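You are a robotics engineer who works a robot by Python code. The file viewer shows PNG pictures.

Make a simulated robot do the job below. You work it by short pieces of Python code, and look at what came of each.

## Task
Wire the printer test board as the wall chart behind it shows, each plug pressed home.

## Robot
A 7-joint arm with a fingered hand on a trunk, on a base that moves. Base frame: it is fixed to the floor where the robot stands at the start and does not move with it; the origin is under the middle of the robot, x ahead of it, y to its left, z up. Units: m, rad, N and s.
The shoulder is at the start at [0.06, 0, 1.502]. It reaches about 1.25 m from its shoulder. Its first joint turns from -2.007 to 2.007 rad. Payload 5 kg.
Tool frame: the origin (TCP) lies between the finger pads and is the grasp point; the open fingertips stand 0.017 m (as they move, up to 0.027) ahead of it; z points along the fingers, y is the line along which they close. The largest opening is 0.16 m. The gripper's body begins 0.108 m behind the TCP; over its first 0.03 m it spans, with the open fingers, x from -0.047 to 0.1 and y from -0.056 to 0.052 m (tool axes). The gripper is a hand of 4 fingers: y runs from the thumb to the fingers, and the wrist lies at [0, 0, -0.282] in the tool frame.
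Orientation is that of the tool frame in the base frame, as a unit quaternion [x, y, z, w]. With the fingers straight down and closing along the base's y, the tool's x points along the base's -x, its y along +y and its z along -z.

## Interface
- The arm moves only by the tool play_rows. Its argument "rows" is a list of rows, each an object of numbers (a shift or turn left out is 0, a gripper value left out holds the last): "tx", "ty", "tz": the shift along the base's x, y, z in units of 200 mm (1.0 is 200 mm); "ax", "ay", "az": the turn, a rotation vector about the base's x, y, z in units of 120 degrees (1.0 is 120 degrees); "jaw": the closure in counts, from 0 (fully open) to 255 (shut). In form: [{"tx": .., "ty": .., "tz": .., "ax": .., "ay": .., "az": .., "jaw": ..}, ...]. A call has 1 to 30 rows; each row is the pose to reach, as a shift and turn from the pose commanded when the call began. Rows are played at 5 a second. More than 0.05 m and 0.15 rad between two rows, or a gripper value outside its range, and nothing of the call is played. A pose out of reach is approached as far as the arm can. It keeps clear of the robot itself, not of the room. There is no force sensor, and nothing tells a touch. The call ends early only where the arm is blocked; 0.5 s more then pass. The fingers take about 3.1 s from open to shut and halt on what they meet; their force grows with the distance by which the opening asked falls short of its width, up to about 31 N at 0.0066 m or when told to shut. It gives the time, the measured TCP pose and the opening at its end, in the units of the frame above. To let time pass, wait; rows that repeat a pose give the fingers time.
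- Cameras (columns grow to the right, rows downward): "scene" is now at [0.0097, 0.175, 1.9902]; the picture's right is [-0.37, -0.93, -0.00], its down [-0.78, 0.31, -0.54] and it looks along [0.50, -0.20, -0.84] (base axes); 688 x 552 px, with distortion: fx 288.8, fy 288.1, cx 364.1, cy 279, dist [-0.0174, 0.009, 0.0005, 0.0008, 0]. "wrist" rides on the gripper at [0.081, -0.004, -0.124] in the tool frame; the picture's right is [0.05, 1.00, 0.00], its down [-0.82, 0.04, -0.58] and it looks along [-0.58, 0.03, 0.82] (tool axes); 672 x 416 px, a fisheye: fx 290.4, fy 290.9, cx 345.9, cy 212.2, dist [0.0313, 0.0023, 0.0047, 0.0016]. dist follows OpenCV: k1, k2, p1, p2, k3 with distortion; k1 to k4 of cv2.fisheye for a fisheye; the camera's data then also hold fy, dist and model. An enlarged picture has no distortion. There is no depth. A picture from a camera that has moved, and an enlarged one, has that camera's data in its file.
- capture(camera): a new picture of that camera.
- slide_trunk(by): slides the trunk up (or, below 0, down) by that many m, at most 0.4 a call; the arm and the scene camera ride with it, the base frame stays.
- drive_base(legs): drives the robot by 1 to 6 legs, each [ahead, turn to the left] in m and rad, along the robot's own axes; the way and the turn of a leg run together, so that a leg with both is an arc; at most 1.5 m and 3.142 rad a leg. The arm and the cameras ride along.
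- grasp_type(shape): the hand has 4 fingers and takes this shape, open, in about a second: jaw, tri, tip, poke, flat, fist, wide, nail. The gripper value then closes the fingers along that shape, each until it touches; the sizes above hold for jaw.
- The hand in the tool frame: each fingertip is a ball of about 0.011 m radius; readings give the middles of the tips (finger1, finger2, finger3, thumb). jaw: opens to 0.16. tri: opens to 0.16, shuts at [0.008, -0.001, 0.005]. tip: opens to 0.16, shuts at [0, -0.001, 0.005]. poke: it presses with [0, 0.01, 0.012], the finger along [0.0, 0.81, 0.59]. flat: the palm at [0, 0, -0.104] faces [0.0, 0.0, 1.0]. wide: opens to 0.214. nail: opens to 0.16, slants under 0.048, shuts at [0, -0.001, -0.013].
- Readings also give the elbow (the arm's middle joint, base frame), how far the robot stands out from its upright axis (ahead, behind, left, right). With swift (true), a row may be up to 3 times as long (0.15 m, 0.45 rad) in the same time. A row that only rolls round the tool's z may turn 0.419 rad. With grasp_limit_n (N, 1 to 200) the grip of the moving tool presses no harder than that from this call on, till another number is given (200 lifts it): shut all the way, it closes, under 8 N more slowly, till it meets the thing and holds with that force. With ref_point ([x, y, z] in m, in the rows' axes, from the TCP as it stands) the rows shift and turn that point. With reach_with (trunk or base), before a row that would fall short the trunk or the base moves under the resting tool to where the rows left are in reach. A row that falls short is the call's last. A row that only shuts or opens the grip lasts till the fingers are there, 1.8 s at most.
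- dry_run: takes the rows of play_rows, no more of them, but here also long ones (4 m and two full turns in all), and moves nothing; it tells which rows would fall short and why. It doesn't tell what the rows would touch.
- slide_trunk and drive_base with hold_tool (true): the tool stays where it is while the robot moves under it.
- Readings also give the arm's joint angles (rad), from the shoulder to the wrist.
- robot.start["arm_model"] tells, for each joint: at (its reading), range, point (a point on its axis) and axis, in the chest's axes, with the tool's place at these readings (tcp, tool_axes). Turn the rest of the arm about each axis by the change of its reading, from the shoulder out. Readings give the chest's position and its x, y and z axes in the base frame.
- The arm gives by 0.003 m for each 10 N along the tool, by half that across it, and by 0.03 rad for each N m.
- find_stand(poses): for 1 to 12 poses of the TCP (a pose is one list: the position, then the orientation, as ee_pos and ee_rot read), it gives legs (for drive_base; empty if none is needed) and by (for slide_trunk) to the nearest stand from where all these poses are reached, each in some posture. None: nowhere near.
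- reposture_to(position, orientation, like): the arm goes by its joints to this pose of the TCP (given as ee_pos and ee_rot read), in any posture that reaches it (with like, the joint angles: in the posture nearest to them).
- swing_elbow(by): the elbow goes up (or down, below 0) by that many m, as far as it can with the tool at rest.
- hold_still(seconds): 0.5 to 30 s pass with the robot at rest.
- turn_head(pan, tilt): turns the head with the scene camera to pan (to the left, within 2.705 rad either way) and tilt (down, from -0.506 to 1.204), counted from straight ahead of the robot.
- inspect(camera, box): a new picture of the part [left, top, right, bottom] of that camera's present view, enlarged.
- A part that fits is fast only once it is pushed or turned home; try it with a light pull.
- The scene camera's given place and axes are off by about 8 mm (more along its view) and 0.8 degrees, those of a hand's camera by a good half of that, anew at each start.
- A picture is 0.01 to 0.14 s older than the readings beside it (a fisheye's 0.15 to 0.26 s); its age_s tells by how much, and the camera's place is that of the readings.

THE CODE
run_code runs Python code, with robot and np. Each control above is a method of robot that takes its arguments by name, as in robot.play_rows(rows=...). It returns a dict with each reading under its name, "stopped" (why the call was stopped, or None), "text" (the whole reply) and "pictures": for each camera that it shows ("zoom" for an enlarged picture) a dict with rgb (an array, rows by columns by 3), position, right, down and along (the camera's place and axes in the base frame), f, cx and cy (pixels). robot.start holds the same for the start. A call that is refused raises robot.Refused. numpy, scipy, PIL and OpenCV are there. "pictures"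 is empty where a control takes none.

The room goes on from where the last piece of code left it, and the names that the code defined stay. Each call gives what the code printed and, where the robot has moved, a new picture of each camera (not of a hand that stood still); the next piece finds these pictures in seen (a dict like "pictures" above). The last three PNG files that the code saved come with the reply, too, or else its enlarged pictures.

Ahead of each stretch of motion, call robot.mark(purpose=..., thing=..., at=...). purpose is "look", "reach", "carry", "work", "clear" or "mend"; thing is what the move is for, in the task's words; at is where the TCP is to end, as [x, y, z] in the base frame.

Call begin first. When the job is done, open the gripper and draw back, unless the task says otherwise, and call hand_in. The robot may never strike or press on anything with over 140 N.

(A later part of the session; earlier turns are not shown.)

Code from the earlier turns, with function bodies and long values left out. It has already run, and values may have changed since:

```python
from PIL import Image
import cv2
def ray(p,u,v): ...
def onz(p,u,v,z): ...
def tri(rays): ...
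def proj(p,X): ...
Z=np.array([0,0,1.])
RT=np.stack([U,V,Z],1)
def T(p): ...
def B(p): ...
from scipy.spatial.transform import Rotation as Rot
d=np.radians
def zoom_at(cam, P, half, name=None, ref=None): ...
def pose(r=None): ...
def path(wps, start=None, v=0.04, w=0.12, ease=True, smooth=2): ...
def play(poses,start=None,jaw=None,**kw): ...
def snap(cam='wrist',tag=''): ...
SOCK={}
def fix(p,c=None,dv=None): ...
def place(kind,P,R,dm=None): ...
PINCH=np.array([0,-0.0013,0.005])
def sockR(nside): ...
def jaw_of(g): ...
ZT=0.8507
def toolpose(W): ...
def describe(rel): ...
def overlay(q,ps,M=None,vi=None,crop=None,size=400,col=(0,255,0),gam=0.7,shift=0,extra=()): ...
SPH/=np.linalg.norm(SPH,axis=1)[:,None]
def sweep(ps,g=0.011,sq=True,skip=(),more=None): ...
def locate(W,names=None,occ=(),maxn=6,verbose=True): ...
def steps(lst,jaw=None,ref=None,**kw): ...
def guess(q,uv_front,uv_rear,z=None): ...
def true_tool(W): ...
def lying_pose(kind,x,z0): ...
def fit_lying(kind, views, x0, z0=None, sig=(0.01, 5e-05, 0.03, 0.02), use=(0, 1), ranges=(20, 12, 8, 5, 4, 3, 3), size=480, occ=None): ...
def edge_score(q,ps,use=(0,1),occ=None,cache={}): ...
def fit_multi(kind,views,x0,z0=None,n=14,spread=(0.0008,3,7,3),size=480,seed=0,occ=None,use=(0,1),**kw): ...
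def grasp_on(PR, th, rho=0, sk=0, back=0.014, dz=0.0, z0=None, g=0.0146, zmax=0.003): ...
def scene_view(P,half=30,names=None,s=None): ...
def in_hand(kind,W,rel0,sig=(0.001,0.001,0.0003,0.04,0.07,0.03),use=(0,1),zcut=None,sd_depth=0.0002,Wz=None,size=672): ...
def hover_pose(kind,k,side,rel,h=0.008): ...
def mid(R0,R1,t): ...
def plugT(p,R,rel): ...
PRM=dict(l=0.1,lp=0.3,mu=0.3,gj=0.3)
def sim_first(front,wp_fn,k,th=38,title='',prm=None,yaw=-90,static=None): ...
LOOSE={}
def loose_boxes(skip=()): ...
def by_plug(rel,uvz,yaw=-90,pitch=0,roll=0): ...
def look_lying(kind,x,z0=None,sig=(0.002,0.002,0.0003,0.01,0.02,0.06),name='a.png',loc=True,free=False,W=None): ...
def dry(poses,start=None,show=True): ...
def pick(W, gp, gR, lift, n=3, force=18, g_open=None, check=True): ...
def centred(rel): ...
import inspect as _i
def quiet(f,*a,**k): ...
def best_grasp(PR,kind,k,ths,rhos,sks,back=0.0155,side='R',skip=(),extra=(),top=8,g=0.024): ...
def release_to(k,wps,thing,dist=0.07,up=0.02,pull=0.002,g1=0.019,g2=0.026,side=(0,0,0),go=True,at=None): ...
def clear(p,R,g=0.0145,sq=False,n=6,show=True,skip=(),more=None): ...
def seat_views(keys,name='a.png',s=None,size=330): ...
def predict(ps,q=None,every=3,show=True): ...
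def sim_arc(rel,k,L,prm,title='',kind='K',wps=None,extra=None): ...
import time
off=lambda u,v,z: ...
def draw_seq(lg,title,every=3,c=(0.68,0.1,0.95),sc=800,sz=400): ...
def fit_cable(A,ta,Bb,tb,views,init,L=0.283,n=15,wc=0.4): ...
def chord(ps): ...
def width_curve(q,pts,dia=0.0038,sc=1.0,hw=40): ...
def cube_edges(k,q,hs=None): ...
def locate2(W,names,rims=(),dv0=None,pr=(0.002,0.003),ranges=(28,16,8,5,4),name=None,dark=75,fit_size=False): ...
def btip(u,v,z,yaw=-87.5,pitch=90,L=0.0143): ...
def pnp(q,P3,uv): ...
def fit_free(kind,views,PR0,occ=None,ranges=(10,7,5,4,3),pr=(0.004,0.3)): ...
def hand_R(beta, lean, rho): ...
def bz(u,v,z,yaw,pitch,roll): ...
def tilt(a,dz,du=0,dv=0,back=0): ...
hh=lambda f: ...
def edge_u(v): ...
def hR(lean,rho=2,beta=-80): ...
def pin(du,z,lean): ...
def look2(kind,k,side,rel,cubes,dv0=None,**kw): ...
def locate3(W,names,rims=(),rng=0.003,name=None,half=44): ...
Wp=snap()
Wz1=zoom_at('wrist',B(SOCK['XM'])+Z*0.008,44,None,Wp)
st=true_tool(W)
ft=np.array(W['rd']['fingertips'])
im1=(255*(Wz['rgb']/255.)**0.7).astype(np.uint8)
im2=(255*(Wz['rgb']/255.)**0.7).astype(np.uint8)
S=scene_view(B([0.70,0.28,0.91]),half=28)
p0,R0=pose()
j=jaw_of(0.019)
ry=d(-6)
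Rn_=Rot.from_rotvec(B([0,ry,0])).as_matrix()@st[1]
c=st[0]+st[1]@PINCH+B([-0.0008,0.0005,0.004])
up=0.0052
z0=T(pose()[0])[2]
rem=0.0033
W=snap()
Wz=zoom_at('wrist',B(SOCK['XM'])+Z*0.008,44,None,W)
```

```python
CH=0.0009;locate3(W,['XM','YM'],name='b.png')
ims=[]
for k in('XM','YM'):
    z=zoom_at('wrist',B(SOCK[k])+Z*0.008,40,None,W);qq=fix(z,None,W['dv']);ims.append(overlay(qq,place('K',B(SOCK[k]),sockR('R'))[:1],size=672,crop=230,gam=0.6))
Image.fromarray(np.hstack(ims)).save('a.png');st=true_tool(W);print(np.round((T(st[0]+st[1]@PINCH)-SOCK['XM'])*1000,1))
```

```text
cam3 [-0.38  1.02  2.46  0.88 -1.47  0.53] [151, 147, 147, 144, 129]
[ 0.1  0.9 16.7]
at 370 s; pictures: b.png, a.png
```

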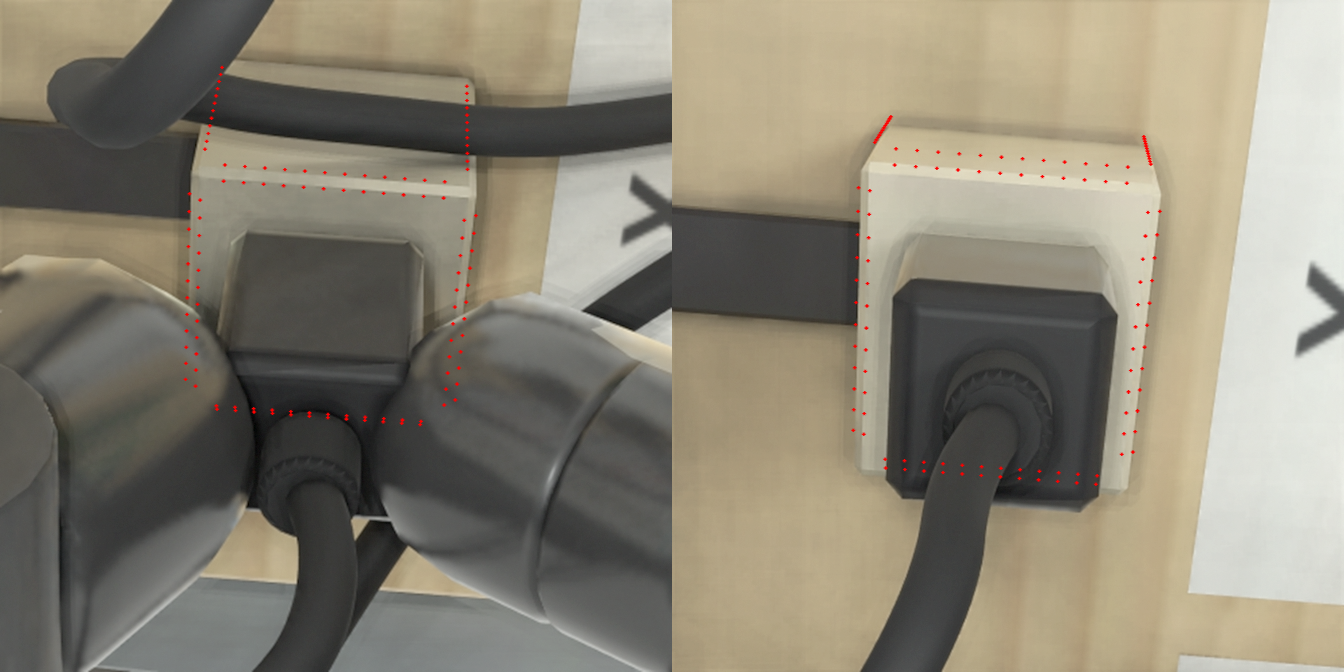

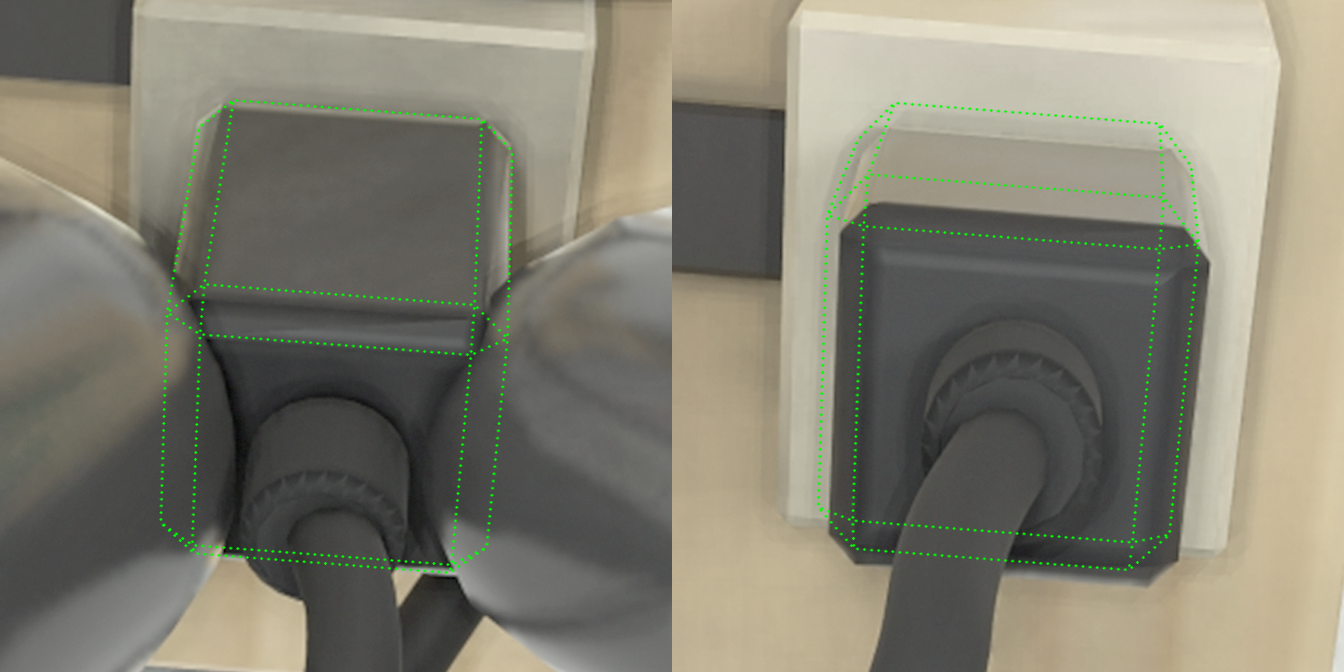

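```python
xk=LOOSE['K1R'][1];PRk=lying_pose('K',xk,ZT)
S=scene_view(B([0.51,-0.22,0.86]),half=62);Image.fromarray(S['rgb']).save('a.png')
o=best_grasp(PRk,'K','M3',[30,34,38,42],[-3,-1,1],[-4,0,4],back=0.0145,extra=['XM'],skip=('K1R',),top=5)
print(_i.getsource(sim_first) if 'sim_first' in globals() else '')
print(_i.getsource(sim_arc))
```

```text
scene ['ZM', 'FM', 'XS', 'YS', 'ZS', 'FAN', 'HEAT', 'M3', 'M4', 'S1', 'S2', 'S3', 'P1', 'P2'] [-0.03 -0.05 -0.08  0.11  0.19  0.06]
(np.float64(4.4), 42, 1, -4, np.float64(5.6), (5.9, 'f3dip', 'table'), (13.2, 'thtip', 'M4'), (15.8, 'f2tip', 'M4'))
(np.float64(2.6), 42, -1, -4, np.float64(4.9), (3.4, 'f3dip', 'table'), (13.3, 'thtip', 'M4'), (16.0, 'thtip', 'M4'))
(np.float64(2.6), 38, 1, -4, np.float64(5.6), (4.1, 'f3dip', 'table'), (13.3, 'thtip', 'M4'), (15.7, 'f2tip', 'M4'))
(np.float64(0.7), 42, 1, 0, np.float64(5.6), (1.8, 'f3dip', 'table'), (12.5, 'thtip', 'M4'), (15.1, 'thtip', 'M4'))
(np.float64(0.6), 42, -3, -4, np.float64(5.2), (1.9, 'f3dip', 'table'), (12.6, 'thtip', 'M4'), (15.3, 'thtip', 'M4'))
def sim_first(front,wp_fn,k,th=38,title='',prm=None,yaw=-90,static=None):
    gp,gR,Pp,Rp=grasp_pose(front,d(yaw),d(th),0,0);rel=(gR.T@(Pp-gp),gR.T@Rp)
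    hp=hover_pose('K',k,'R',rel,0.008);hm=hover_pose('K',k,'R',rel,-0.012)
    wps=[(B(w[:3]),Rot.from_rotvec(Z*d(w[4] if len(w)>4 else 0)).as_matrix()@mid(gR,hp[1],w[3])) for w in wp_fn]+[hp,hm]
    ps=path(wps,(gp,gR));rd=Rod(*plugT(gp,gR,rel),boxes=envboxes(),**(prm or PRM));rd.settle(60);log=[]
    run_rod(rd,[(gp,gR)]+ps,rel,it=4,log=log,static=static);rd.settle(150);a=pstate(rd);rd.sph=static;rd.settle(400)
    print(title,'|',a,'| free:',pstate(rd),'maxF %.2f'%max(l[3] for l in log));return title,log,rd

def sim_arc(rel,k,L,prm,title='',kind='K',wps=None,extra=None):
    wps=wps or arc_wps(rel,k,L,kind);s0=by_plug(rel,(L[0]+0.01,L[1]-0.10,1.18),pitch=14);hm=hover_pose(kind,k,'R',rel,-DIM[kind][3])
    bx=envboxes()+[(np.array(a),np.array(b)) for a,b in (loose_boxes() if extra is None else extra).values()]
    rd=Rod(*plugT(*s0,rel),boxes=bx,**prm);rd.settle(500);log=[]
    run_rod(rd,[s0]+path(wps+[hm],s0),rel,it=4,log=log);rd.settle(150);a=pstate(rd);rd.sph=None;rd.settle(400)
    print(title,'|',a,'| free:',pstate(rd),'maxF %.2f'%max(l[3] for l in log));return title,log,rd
at 370 s; pictures: a.png
```

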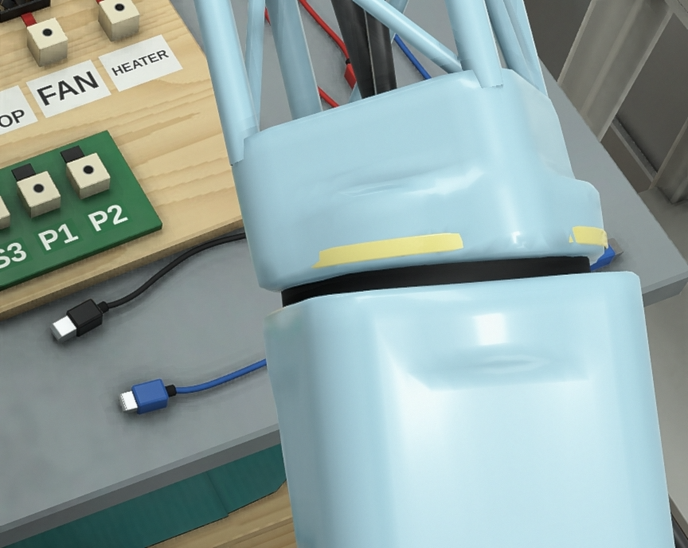

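```python
release_to('XM',[],'',dist=0.085,up=0.0,pull=0.001,g1=0.021,g2=0.026,side=(0,-0.012,0))
seat_views(['M1','M2','YM','XM'])
S=scene_view(B([0.69,0.23,0.91]),half=36);Image.fromarray(S['rgb']).save('b.png')
```

```text
min clearance [((21.6, 'f2tip', 'bootXM'), 0), ((43.2, 'f2tip', 'bootXM'), 1), ((54.8, 'wj', 'leftwall'), 2)]
  wrist max z near shelf 1.277 max u 0.726 max v 0.269
8 rows True
t 372.0 stop None uvz [0.7327 0.2628 0.9931] gap 0.0258 q [0.386, 1.03, 1.136, 1.915, -1.161, 0.979, -1.885] elbow [ 0.57 -0.13  1.5 ] chest z 1.2543
 err mm [ 0.1 -2.4 -2.3] rot [-0.0013 -0.0016  0.0028]
scene ['ZM', 'FM', 'XS', 'YS', 'ZS', 'FAN', 'HEAT', 'M3', 'M4', 'S1', 'S2', 'S3', 'P1', 'P2'] [-0.03 -0.03 -0.08  0.05  0.15 -0.01]
at 372 s; pictures: scene, wrist, a.png, b.png
```

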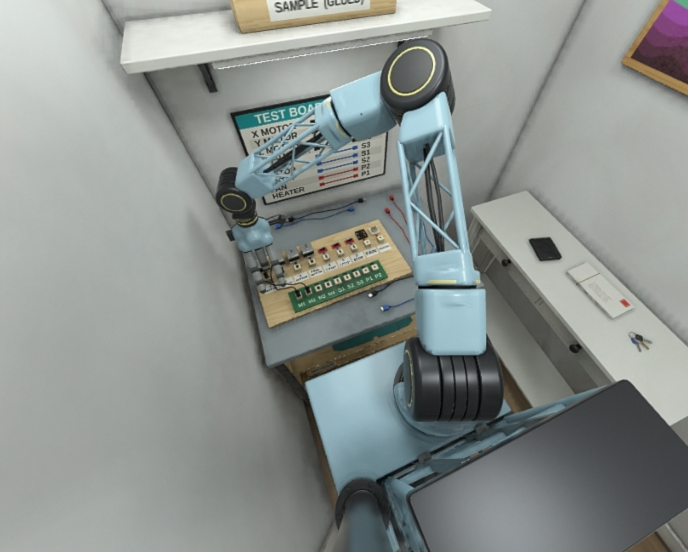

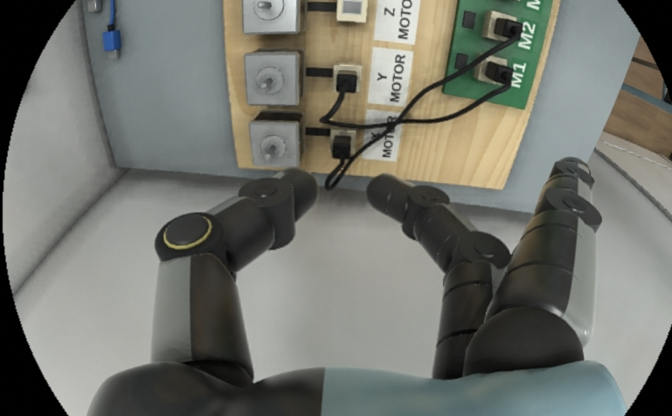

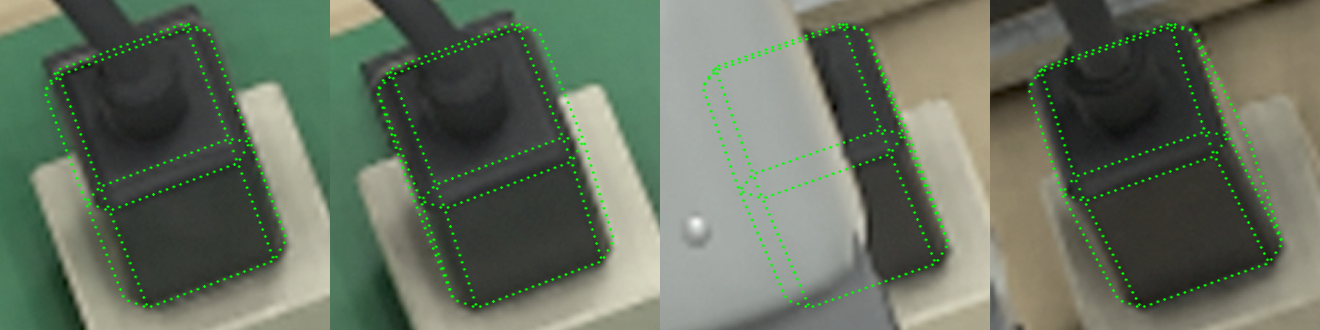

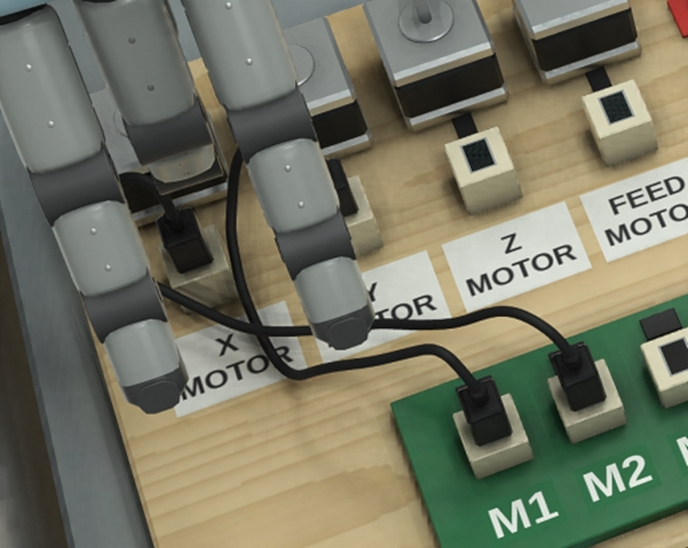

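```python
gp,gR=quiet(grasp_on,PRk,d(42),d(0),d(-4),back=0.0145);p0,R0=pose()
ps=path([(B([0.68,0.12,1.035]),mid(R0,gR,0.2)),(B([0.56,-0.2,1.0]),mid(R0,gR,0.75)),(gp+Z*0.06,gR),(gp+Z*0.028,gR)]);ps+=[ps[-1]]
sweep(ps,0.026,False,more=loose_boxes());predict(ps,every=5);print(len(ps))
robot.mark(purpose='reach',thing='black lead plug for M3',at=list(gp))
if dry(ps): play(ps,None,jaw_of(0.026))
W,xk,PRk=look_lying('K',xk,sig=(0.004,0.004,0.0003,0.01,0.02,0.1))
```

```text
min clearance [((17.5, 'f2tip', 'K1R'), 19), ((17.5, 'f2tip', 'K1R'), 20), ((29.4, 'f2tip', 'K1R'), 18)]
0 [ 0.41  1.01  1.14  1.93 -1.15  0.99 -1.89] [ 0.56 -0.13  1.5 ] 
5 [ 0.65  0.83  1.14  2.14 -1.11  1.09 -1.91] [ 0.48 -0.19  1.58] 
10 [ 0.79  0.74  0.99  2.3  -1.24  1.14 -1.87] [ 0.42 -0.22  1.61] 
15 [ 0.89  0.79  0.7   2.36 -1.57  1.2  -1.76] [ 0.41 -0.27  1.58] 
20 [ 0.85  0.98  0.55  2.29 -1.75  1.29 -1.6 ] [ 0.45 -0.31  1.5 ] 
  elbow max v -0.13 max u 0.56  min q6 0.99  q7 -1.91..-1.60  q5 -1.75..-1.10
21
t 376.4 stop None uvz [ 0.5043 -0.3436  0.8928] gap 0.0259 q [0.843, 0.983, 0.541, 2.293, -1.744, 1.283, -1.6] elbow [ 0.46 -0.31  1.5 ] chest z 1.2545
 err mm [ 0.7  1.1 -1.6] rot [ 0.0001 -0.0006 -0.002 ]
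cam  dv [0. 0. 0. 0. 0. 0.] sd [1. 1. 1.]
search 0.49 (next -) [-2.4 -8.   0.  12.1 31.5 82.9]
search 0.53 (next -) [ 0.5  0.   0.2 -5.  39.3  3.6]
plug front [ 0.5066 -0.3636  0.8567] yaw,pitch,roll [-107.     4.     0.5] lift mm -1.0
at 376 s; pictures: scene, wrist, a.png
```

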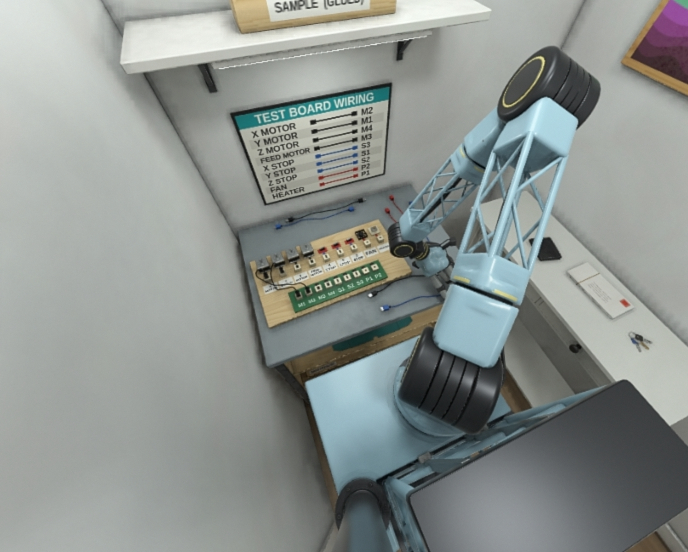

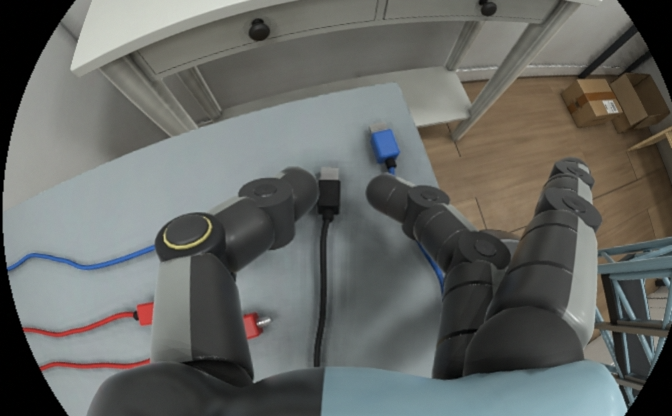

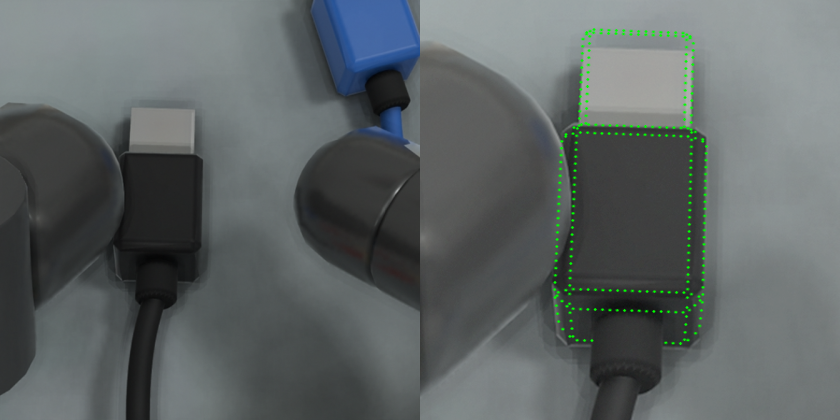

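```python
q=fix(W['z']);P,R=toolpose(W);ft=np.array(W['rd']['fingertips']);occ=[P+R@ft[3]+SPH*0.014,P+R@ft[1]+SPH*0.012]
best=[]
for pt in(5,12,18,25):
    x0=xk.copy();x0[4]=d(pt);x0[5]=0
    c=proj(q,lying_pose('K',xk,ZT)[0]);zz=lying_pose('K',x0,ZT)[0][2];x0[:2]=T(onz(q,*c,zz))[:2]
    x,PR,rms,M=fit_lying('K',[q],x0,sig=(0.003,0.0002,0.1,0.03),occ=occ,ranges=(16,10,7,5,4,3));best.append((edge_score(q,place('K',*PR),(0,1),occ),x,PR));print(round(best[-1][0]),np.round(x[:3],4),np.round(np.degrees(x[3:]),1))
_,xk,PRk=max(best,key=lambda a:a[0]);Image.fromarray(overlay(q,place('K',*PRk),size=600)).save('a.png')
for th,rho,sk in((30,0,0),(34,0,0),(34,2,-3),(38,1,-3)):
    gp,gR=grasp_on(PRk,d(th),d(rho),d(sk),back=0.0145);clear(gp,gR,0.024,more=loose_boxes(('K1R',)),n=5);clear(gp,gR,0.011,True,more=loose_boxes(('K1R',)),n=4)
```

```text
519 [ 0.5068 -0.363   0.0001] [-107.2    5.9    0.9]
591 [ 0.507  -0.3622 -0.0001] [-107.1   17.8   -0. ]
591 [ 0.507  -0.3622 -0.0001] [-107.1   17.8   -0. ]
380 [ 0.5069 -0.3625 -0.0001] [-107.2   25.8   -0.3]
  pinch over axis mm 0.7, finger3 over table mm -5.2, hand elevation 48
   [(0.1, 'thtip', 'table'), (0.9, 'f2tip', 'table'), (3.7, 'f3dip', 'table'), (8.1, 'thdip', 'B2Nb'), (13.1, 'thm', 'B2N')]
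   [(-10.5, 'f3d', 'table'), (0.1, 'thtip', 'table'), (0.9, 'f2tip', 'table'), (12.5, 'thdip', 'B2Nb')]
  pinch over axis mm 0.6, finger3 over table mm -2.9, hand elevation 52
   [(0.2, 'thtip', 'table'), (0.8, 'f2tip', 'table'), (6.8, 'f3dip', 'table'), (9.1, 'thdip', 'B2Nb'), (13.9, 'thdip', 'B2N')]
   [(-8.4, 'f3tip', 'table'), (0.2, 'thtip', 'table'), (0.8, 'f2tip', 'table'), (13.3, 'thdip', 'B2Nb')]
  pinch over axis mm 1.0, finger3 over table mm -0.3, hand elevation 52
   [(0.1, 'thtip', 'table'), (1.5, 'f2tip', 'table'), (9.0, 'thdip', 'B2Nb'), (10.9, 'f3dip', 'table'), (14.0, 'thdip', 'B2N')]
   [(-6.4, 'f3d', 'table'), (0.2, 'thtip', 'table'), (1.4, 'f2tip', 'table'), (13.5, 'thdip', 'B2Nb')]
  pinch over axis mm 0.6, finger3 over table mm -0.3, hand elevation 56
   [(0.2, 'thtip', 'table'), (0.7, 'f2tip', 'table'), (10.2, 'thdip', 'B2Nb'), (11.8, 'f3dip', 'table'), (14.8, 'thdip', 'B2N')]
   [(-6.2, 'f3d', 'table'), (0.2, 'thtip', 'table'), (0.7, 'f2tip', 'table'), (14.4, 'thdip', 'B2Nb')]
at 376 s; pictures: a.png
```

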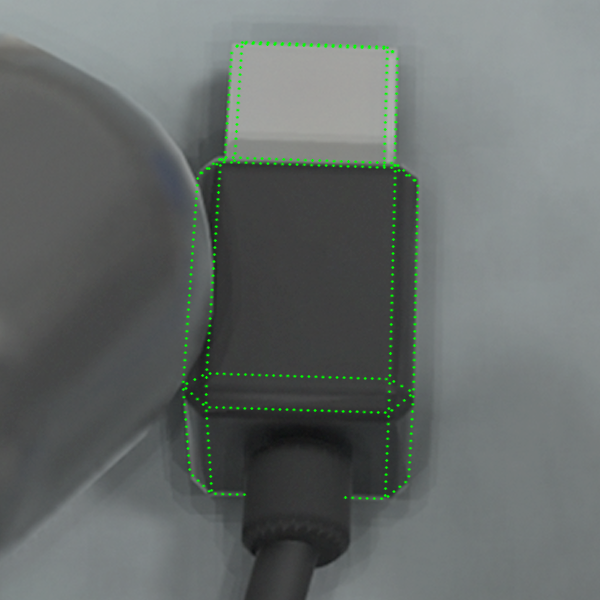

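```python
gp,gR=grasp_on(PRk,d(34),d(1),d(-2),back=0.0145,dz=0.0004);rel=(gR.T@(PRk[0]-gp),gR.T@PRk[1]);describe(rel)
def bq(u,v,z,yaw=-87.5,pitch=90,roll=0): return by_plug(rel,(u,v,z),yaw=yaw,pitch=pitch,roll=roll)
for rl in(0,-6,-12):
    w=[(gp+Z*0.025+B([0,0.004,0]),gR),bq(0.51,-0.30,0.98,-102,15,rl*0.5),bq(0.505,-0.18,1.11,-96,12,rl),bq(0.49,-0.09,1.19,-92,12,rl),bq(0.485,-0.05,1.205,-90,12,rl)]
    ps=path(w,(gp,gR));print(rl,len(ps),dry([true_tool(W)]+ps,true_tool(W)));predict(ps,show=False);print(T(ps[-1][0]-ps[-1][1][:,2]*0.282))
```

```text
pinch over axis mm 1.2, finger3 over table mm -1.6, hand elevation 52
 theta 34.0 rho 1.0 skew -2.0  pinch in plug mm [-14.6   0.3   1.2] tip in tool [13.44 -0.12 27.14]
0 14 True
  elbow max v 0.00 max u 0.42  min q6 1.12  q7 -2.20..-1.71  q5 -1.79..-0.78
[0.4785 0.1632 1.4158]
-6 14 True
  elbow max v -0.03 max u 0.42  min q6 1.12  q7 -2.25..-1.71  q5 -1.79..-0.79
[0.4955 0.1632 1.4156]
-12 14 True
  elbow max v -0.05 max u 0.42  min q6 1.12  q7 -2.31..-1.71  q5 -1.79..-0.79
[0.5123 0.1636 1.4137]
at 376 s; pictures: scene, wrist
```

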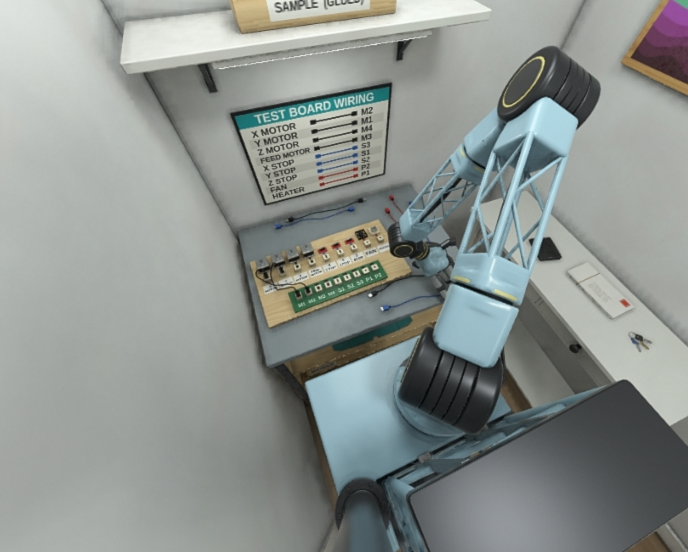

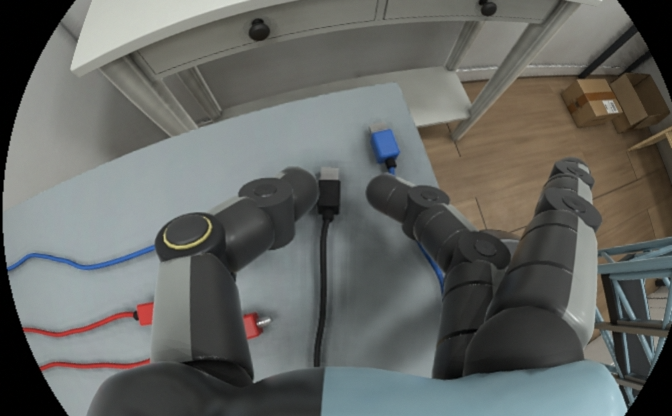

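```python
rl=-4;w=[(gp+Z*0.025+B([0,0.004,0]),gR),bq(0.51,-0.30,0.98,-102,15,rl*0.5),bq(0.50,-0.19,1.10,-96,13,rl),bq(0.487,-0.10,1.175,-92,13,rl),bq(0.483,-0.055,1.19,-90,13,rl)]
ps=path(w,(gp,gR),v=0.038);ps=ps+[ps[-1]]
robot.mark(purpose='reach',thing='black lead plug for M3',at=list(gp))
pick(W,gp,gR,ps[:1],g_open=0.025)
robot.mark(purpose='carry',thing='black lead: bring its free plug over the front strip',at=list(ps[-1][0]))
if dry(ps[1:],ps[0]): play(ps[1:],ps[0],255)
del LOOSE['K1R'],LOOSE['K1L']
time.sleep(2.5)
W=snap();rel,im=in_hand('K',W,centred(rel));Image.fromarray(im).save('a.png')
S=scene_view(B([0.49,0.02,0.92]),half=40);Image.fromarray(S['rgb']).save('b.png')
```

```text
t 379.7 stop None uvz [ 0.5104 -0.3433  0.8827] gap 0.0122 q [0.951, 0.939, 0.585, 2.32, -1.803, 1.122, -1.695] elbow [ 0.42 -0.33  1.52] chest z 1.2527
 err mm [-0.4  0.6 -0.4] rot [-0.0023 -0.0042  0.0033]
t 383.3 stop None uvz [ 0.4805 -0.0368  1.2001] gap 0.0129 q [0.841, 0.108, 1.318, 2.47, -0.794, 1.23, -2.222] elbow [ 0.22 -0.02  1.75] chest z 1.2515
 err mm [-1.6  0.9  1.9] rot [-0.0017 -0.0031  0.0012]
search 0.67 (next -) [  0.8   0.8   0.    4.7 -28.6  32.4]
d [  0.06   0.05   0.09   0.46 -11.44   5.17] depth 0.04 rms 0.6 n 234
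 theta 36.3 rho 1.3 skew 0.1  pinch in plug mm [-15.4  -0.2   1. ] tip in tool [15.04 -1.54 27.06]
scene ['ZM', 'FM', 'XS', 'M3', 'M4', 'S1', 'S2'] [ 0.03 -0.07  0.08  0.09  0.1   0.28]
at 389 s; pictures: scene, wrist, a.png, b.png
```

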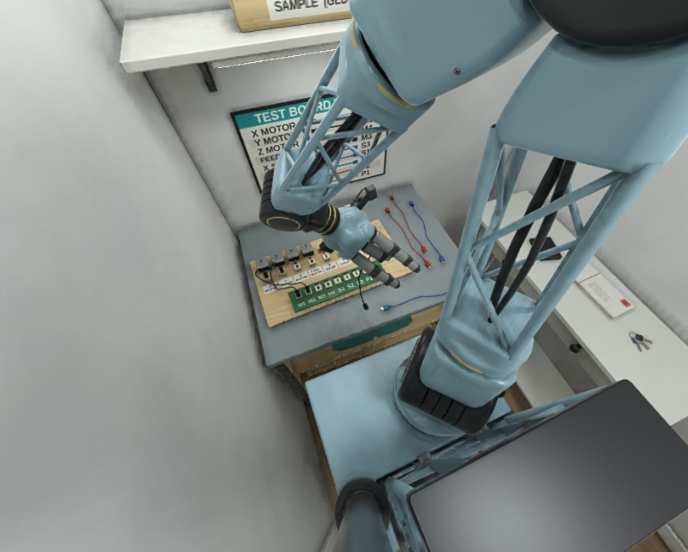

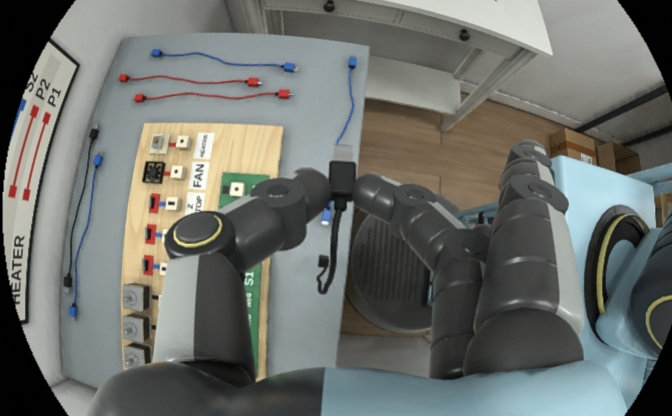

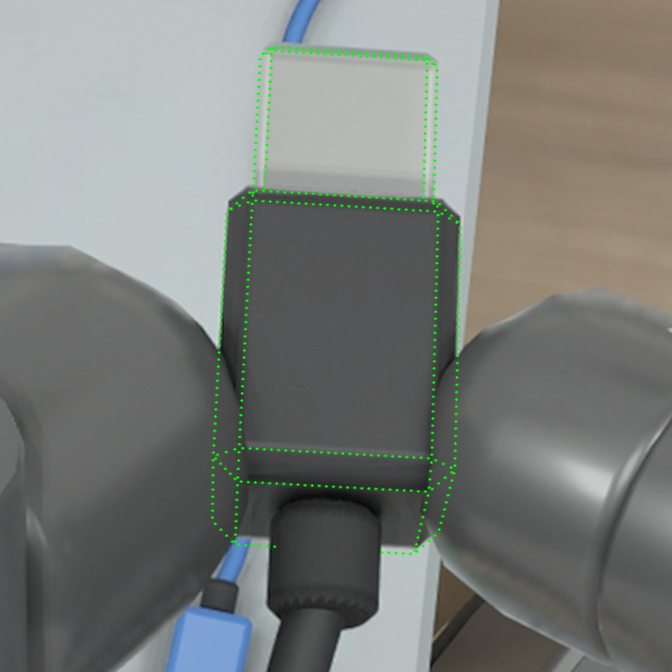

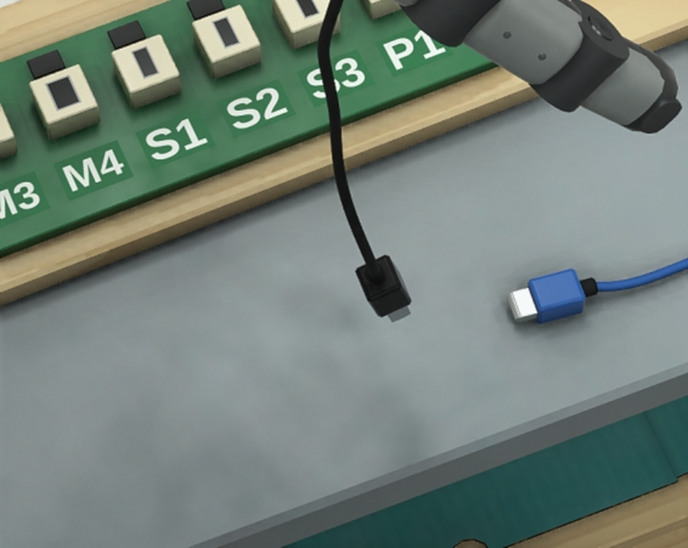

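```python
locate(W,['FAN','HEAT','ZS','YS','P2']);Wf=fix(W,None,W['dv']);c,er=tri([ray(Wf,322.5,261),ray(S,384,287)]);print(T(c),er)
Wz=zoom_at('wrist',c,24,None,W);q=fix(Wz,None,W['dv']);Sz=scene_view(c,half=9)
Image.fromarray(np.hstack([(255*(Wz['rgb']/255.)**0.6).astype(np.uint8),cv2.copyMakeBorder((255*(Sz['rgb']/255.)**0.6).astype(np.uint8),0,672-Sz['rgb'].shape[0],0,0,0)])).save('a.png')
print(plugT(*true_tool(W),rel)[0])
```

```text
cam  FAN:21/0.08 HEAT:21/0.11 ZS:27/0.08 YS:7/0.21 P2:24/0.15 dv [-0.41  0.17 -0.16 -0.73 -0.85  1.8 ] sd [0.54 0.59 0.54]
[0.4795 0.0079 0.9193] [1.4442660756162582e-05, 1.4442660756157481e-05]
scene ['ZM', 'FM', 'XS', 'M3', 'M4', 'S1', 'S2'] [ 0.03 -0.07  0.08  0.09  0.1   0.29]
[ 0.4823 -0.0557  1.1944]
at 389 s; pictures: a.png
```

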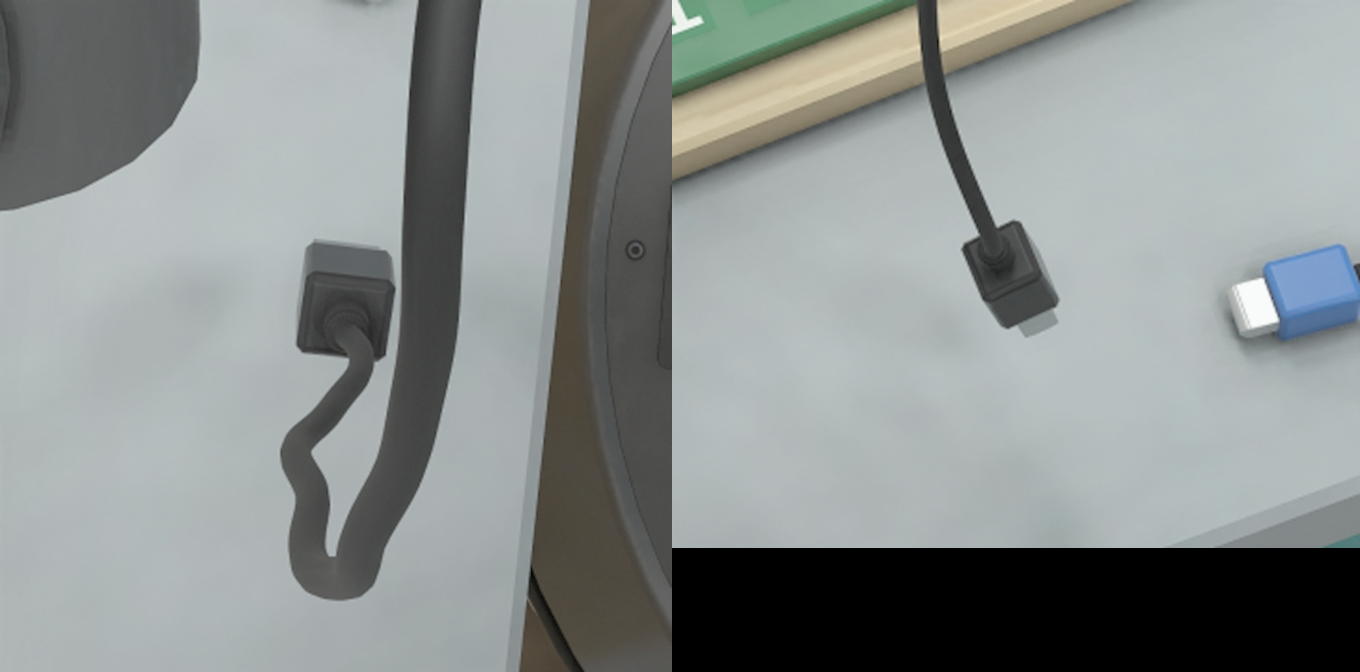

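```python
w=[bq(0.481,-0.046,1.158,-90,13,-4),bq(0.482,-0.055,1.135,-89,13,-4),bq(0.495,-0.108,1.08,-85,13,-3),bq(0.555,-0.198,0.992,-76,13),bq(0.62,-0.243,0.947,-72,15)]
ps=path(w,v=0.03);sweep(ps,more=loose_boxes());predict(ps,show=False);print(len(ps))
robot.mark(purpose='carry',thing='black lead plug to M3, laying its free plug on the front strip',at=list(hover_pose('K','M3','R',rel)[0]))
if dry(ps): play(ps,None,255)
S=scene_view(B([0.53,-0.07,0.88]),half=50);Image.fromarray(S['rgb']).save('b.png')
```

```text
min clearance [((72.8, 'thtip', 'board'), 14), ((76.4, 'thtip', 'board'), 13), ((85.1, 'thtip', 'board'), 12)]
  elbow max v -0.04 max u 0.44  min q6 1.10  q7 -2.15..-1.83  q5 -1.89..-0.81
15
  DRY: would fall short: row 6, 7, 8, 9 (row 6: joint 4 at its end (1 is at the shoulder); short by 0.025 m and 0.035 rad; another posture of the arm reaches the last pose; with reach_with the robot looks fo
scene ['ZM', 'FM', 'XS', 'M3', 'M4', 'S1', 'S2'] [ 0.03 -0.08  0.09  0.09  0.1   0.28]
at 389 s; pictures: scene, wrist, b.png
```

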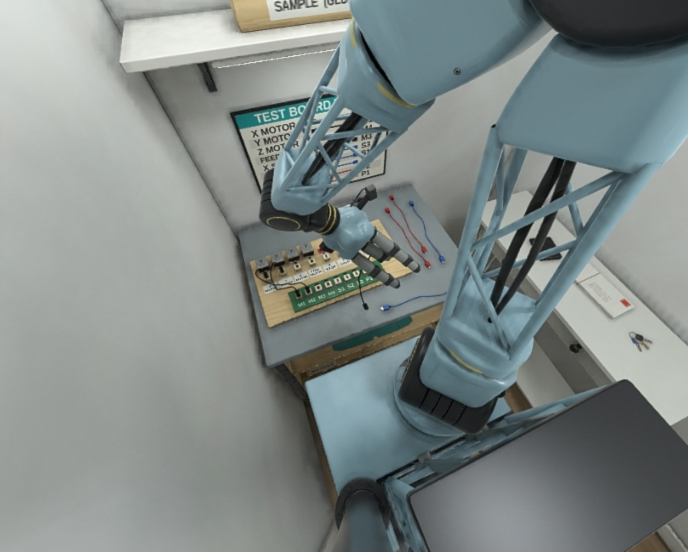

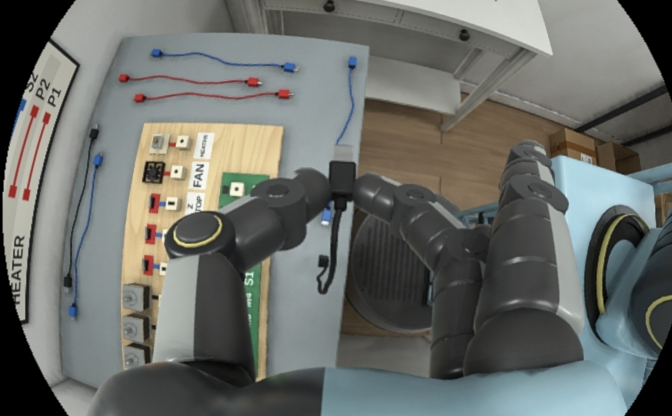

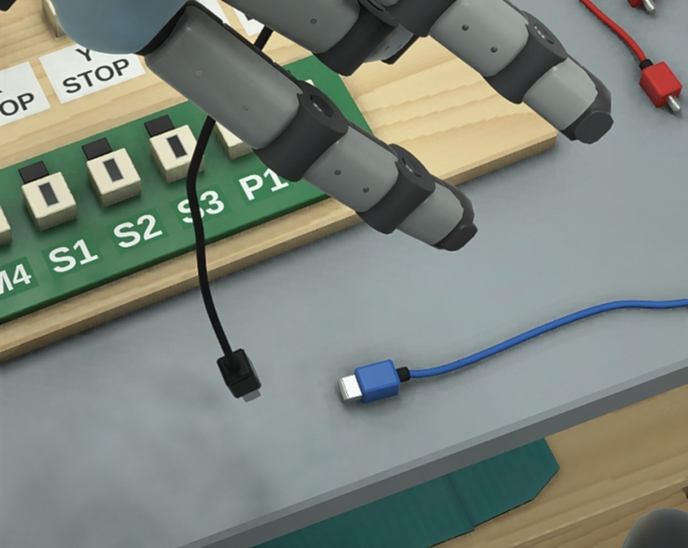

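```python
for y1,rl in((-90,-6),(-93,-8),(-96,-10)):
    w=[bq(0.481,-0.046,1.158,-91,13,-5),bq(0.482,-0.055,1.135,y1,13,rl),bq(0.495,-0.108,1.08,y1,13,rl),bq(0.555,-0.198,0.992,-82,13,rl*0.6),bq(0.62,-0.243,0.947,-72,15)]
    ps=path(w,v=0.03)
    if dry(ps): break
else: ps=None
print(y1,rl)
if ps:
    predict(ps,show=False);play(ps,None,255)
    S=scene_view(B([0.53,-0.07,0.88]),half=50);Image.fromarray(S['rgb']).save('b.png')
```

```text
-90 -6
  elbow max v -0.04 max u 0.44  min q6 1.08  q7 -2.15..-1.88  q5 -1.89..-0.81
t 392.7 stop None uvz [ 0.6139 -0.2274  0.9537] gap 0.0135 q [0.785, 0.794, 0.707, 2.414, -1.899, 1.086, -1.943] elbow [ 0.44 -0.24  1.58] chest z 1.252
 err mm [ 0.7 -0.9 -2.1] rot [ 0.0054 -0.0014  0.0007]
scene ['ZM', 'FM', 'XS', 'YS', 'ZS', 'M3', 'M4', 'S1', 'S2', 'S3', 'P1', 'P2'] [ 0.01 -0.1   0.04  0.05  0.1   0.05]
at 393 s; pictures: scene, wrist, b.png
```

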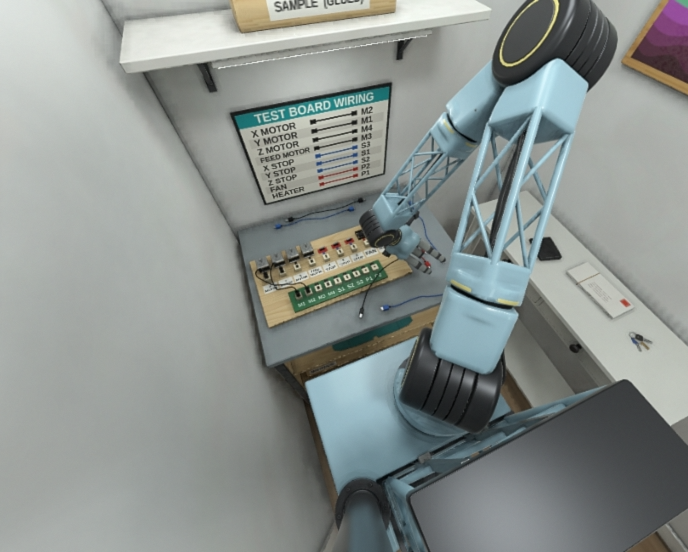

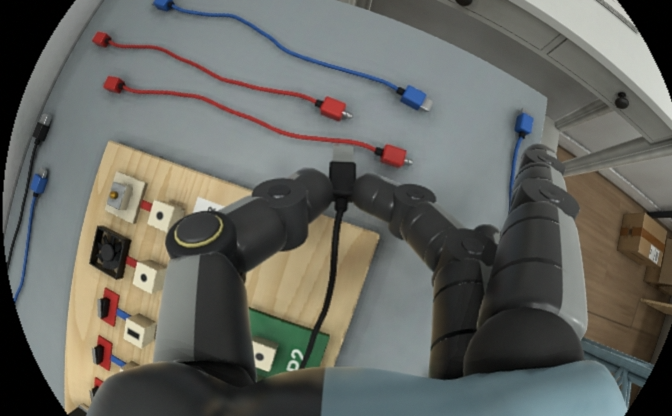

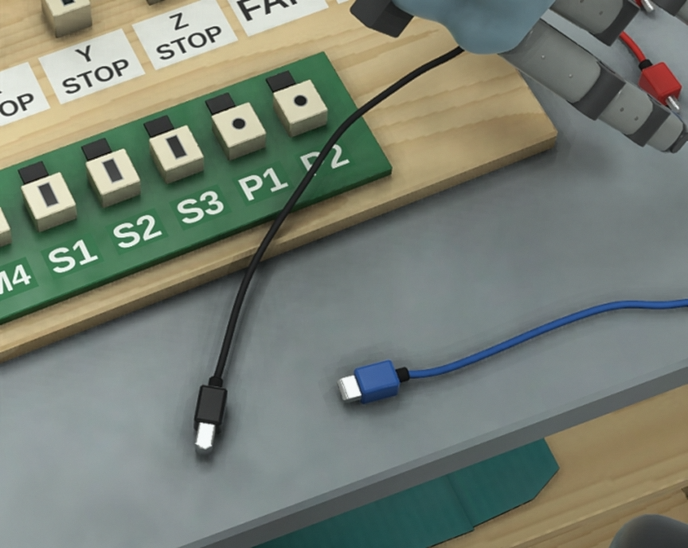

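```python
c=onz(S,208,412,ZT+0.007);Sz=scene_view(c,half=9)
g=guess(S,(207,417),(212,386));print(g,np.degrees(g[1]));ims=[];res=[]
for ro in(0,90):
    x,PR,im=fit_multi('K',[Sz],[*g[0],0,g[1],0,d(ro)],spread=(0.001,4,6,8));ims.append(im);res.append((x,PR))
Image.fromarray(np.hstack(ims+[cv2.resize(Sz['rgb'],(600,480))])).save('a.png')
```

```text
scene ['ZM', 'FM', 'XS', 'YS', 'ZS', 'M3', 'M4', 'S1', 'S2', 'S3', 'P1', 'P2'] [ 0.01 -0.1   0.03  0.05  0.1   0.05]
(array([0.4891, 0.0205]), np.float64(2.6121668227881605)) 149.66613432985923
scores [(509, [154.0, 6.0, -3.0]), (486, [155.0, 4.0, -4.0]), (483, [153.0, 3.0, -4.0]), (461, [154.0, 2.0, -3.0])]
front [0.4866 0.0203 0.8579] yaw,pitch,roll [154.4   6.5  -3.3] lift 0.0
scores [(545, [149.0, 1.0, 88.0]), (544, [148.0, 8.0, 85.0]), (537, [149.0, -4.0, 87.0]), (519, [149.0, -2.0, 91.0])]
front [0.4866 0.0212 0.8582] yaw,pitch,roll [148.8   1.   88.4] lift -0.0
at 393 s; pictures: a.png
```

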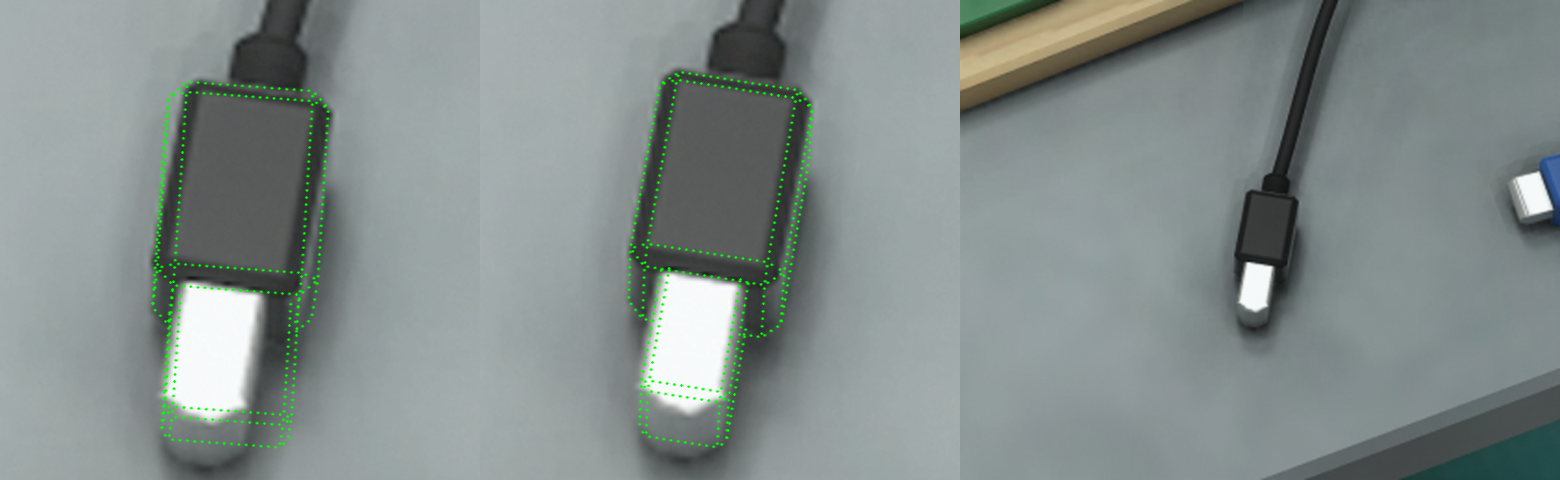

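```python
import time
print(PRM)
r=robot.capture(camera='scene');Image.fromarray(r['pictures']['scene']['rgb']).resize((1376,1104),Image.LANCZOS).save('a.png')
r=robot.capture(camera='wrist');Image.fromarray(r['pictures']['wrist']['rgb']).resize((1344,832),Image.LANCZOS).save('b.png')
```

```text
{'l': 0.1, 'lp': 0.3, 'mu': 0.3, 'gj': 0.3}
at 393 s; pictures: a.png, b.png
```

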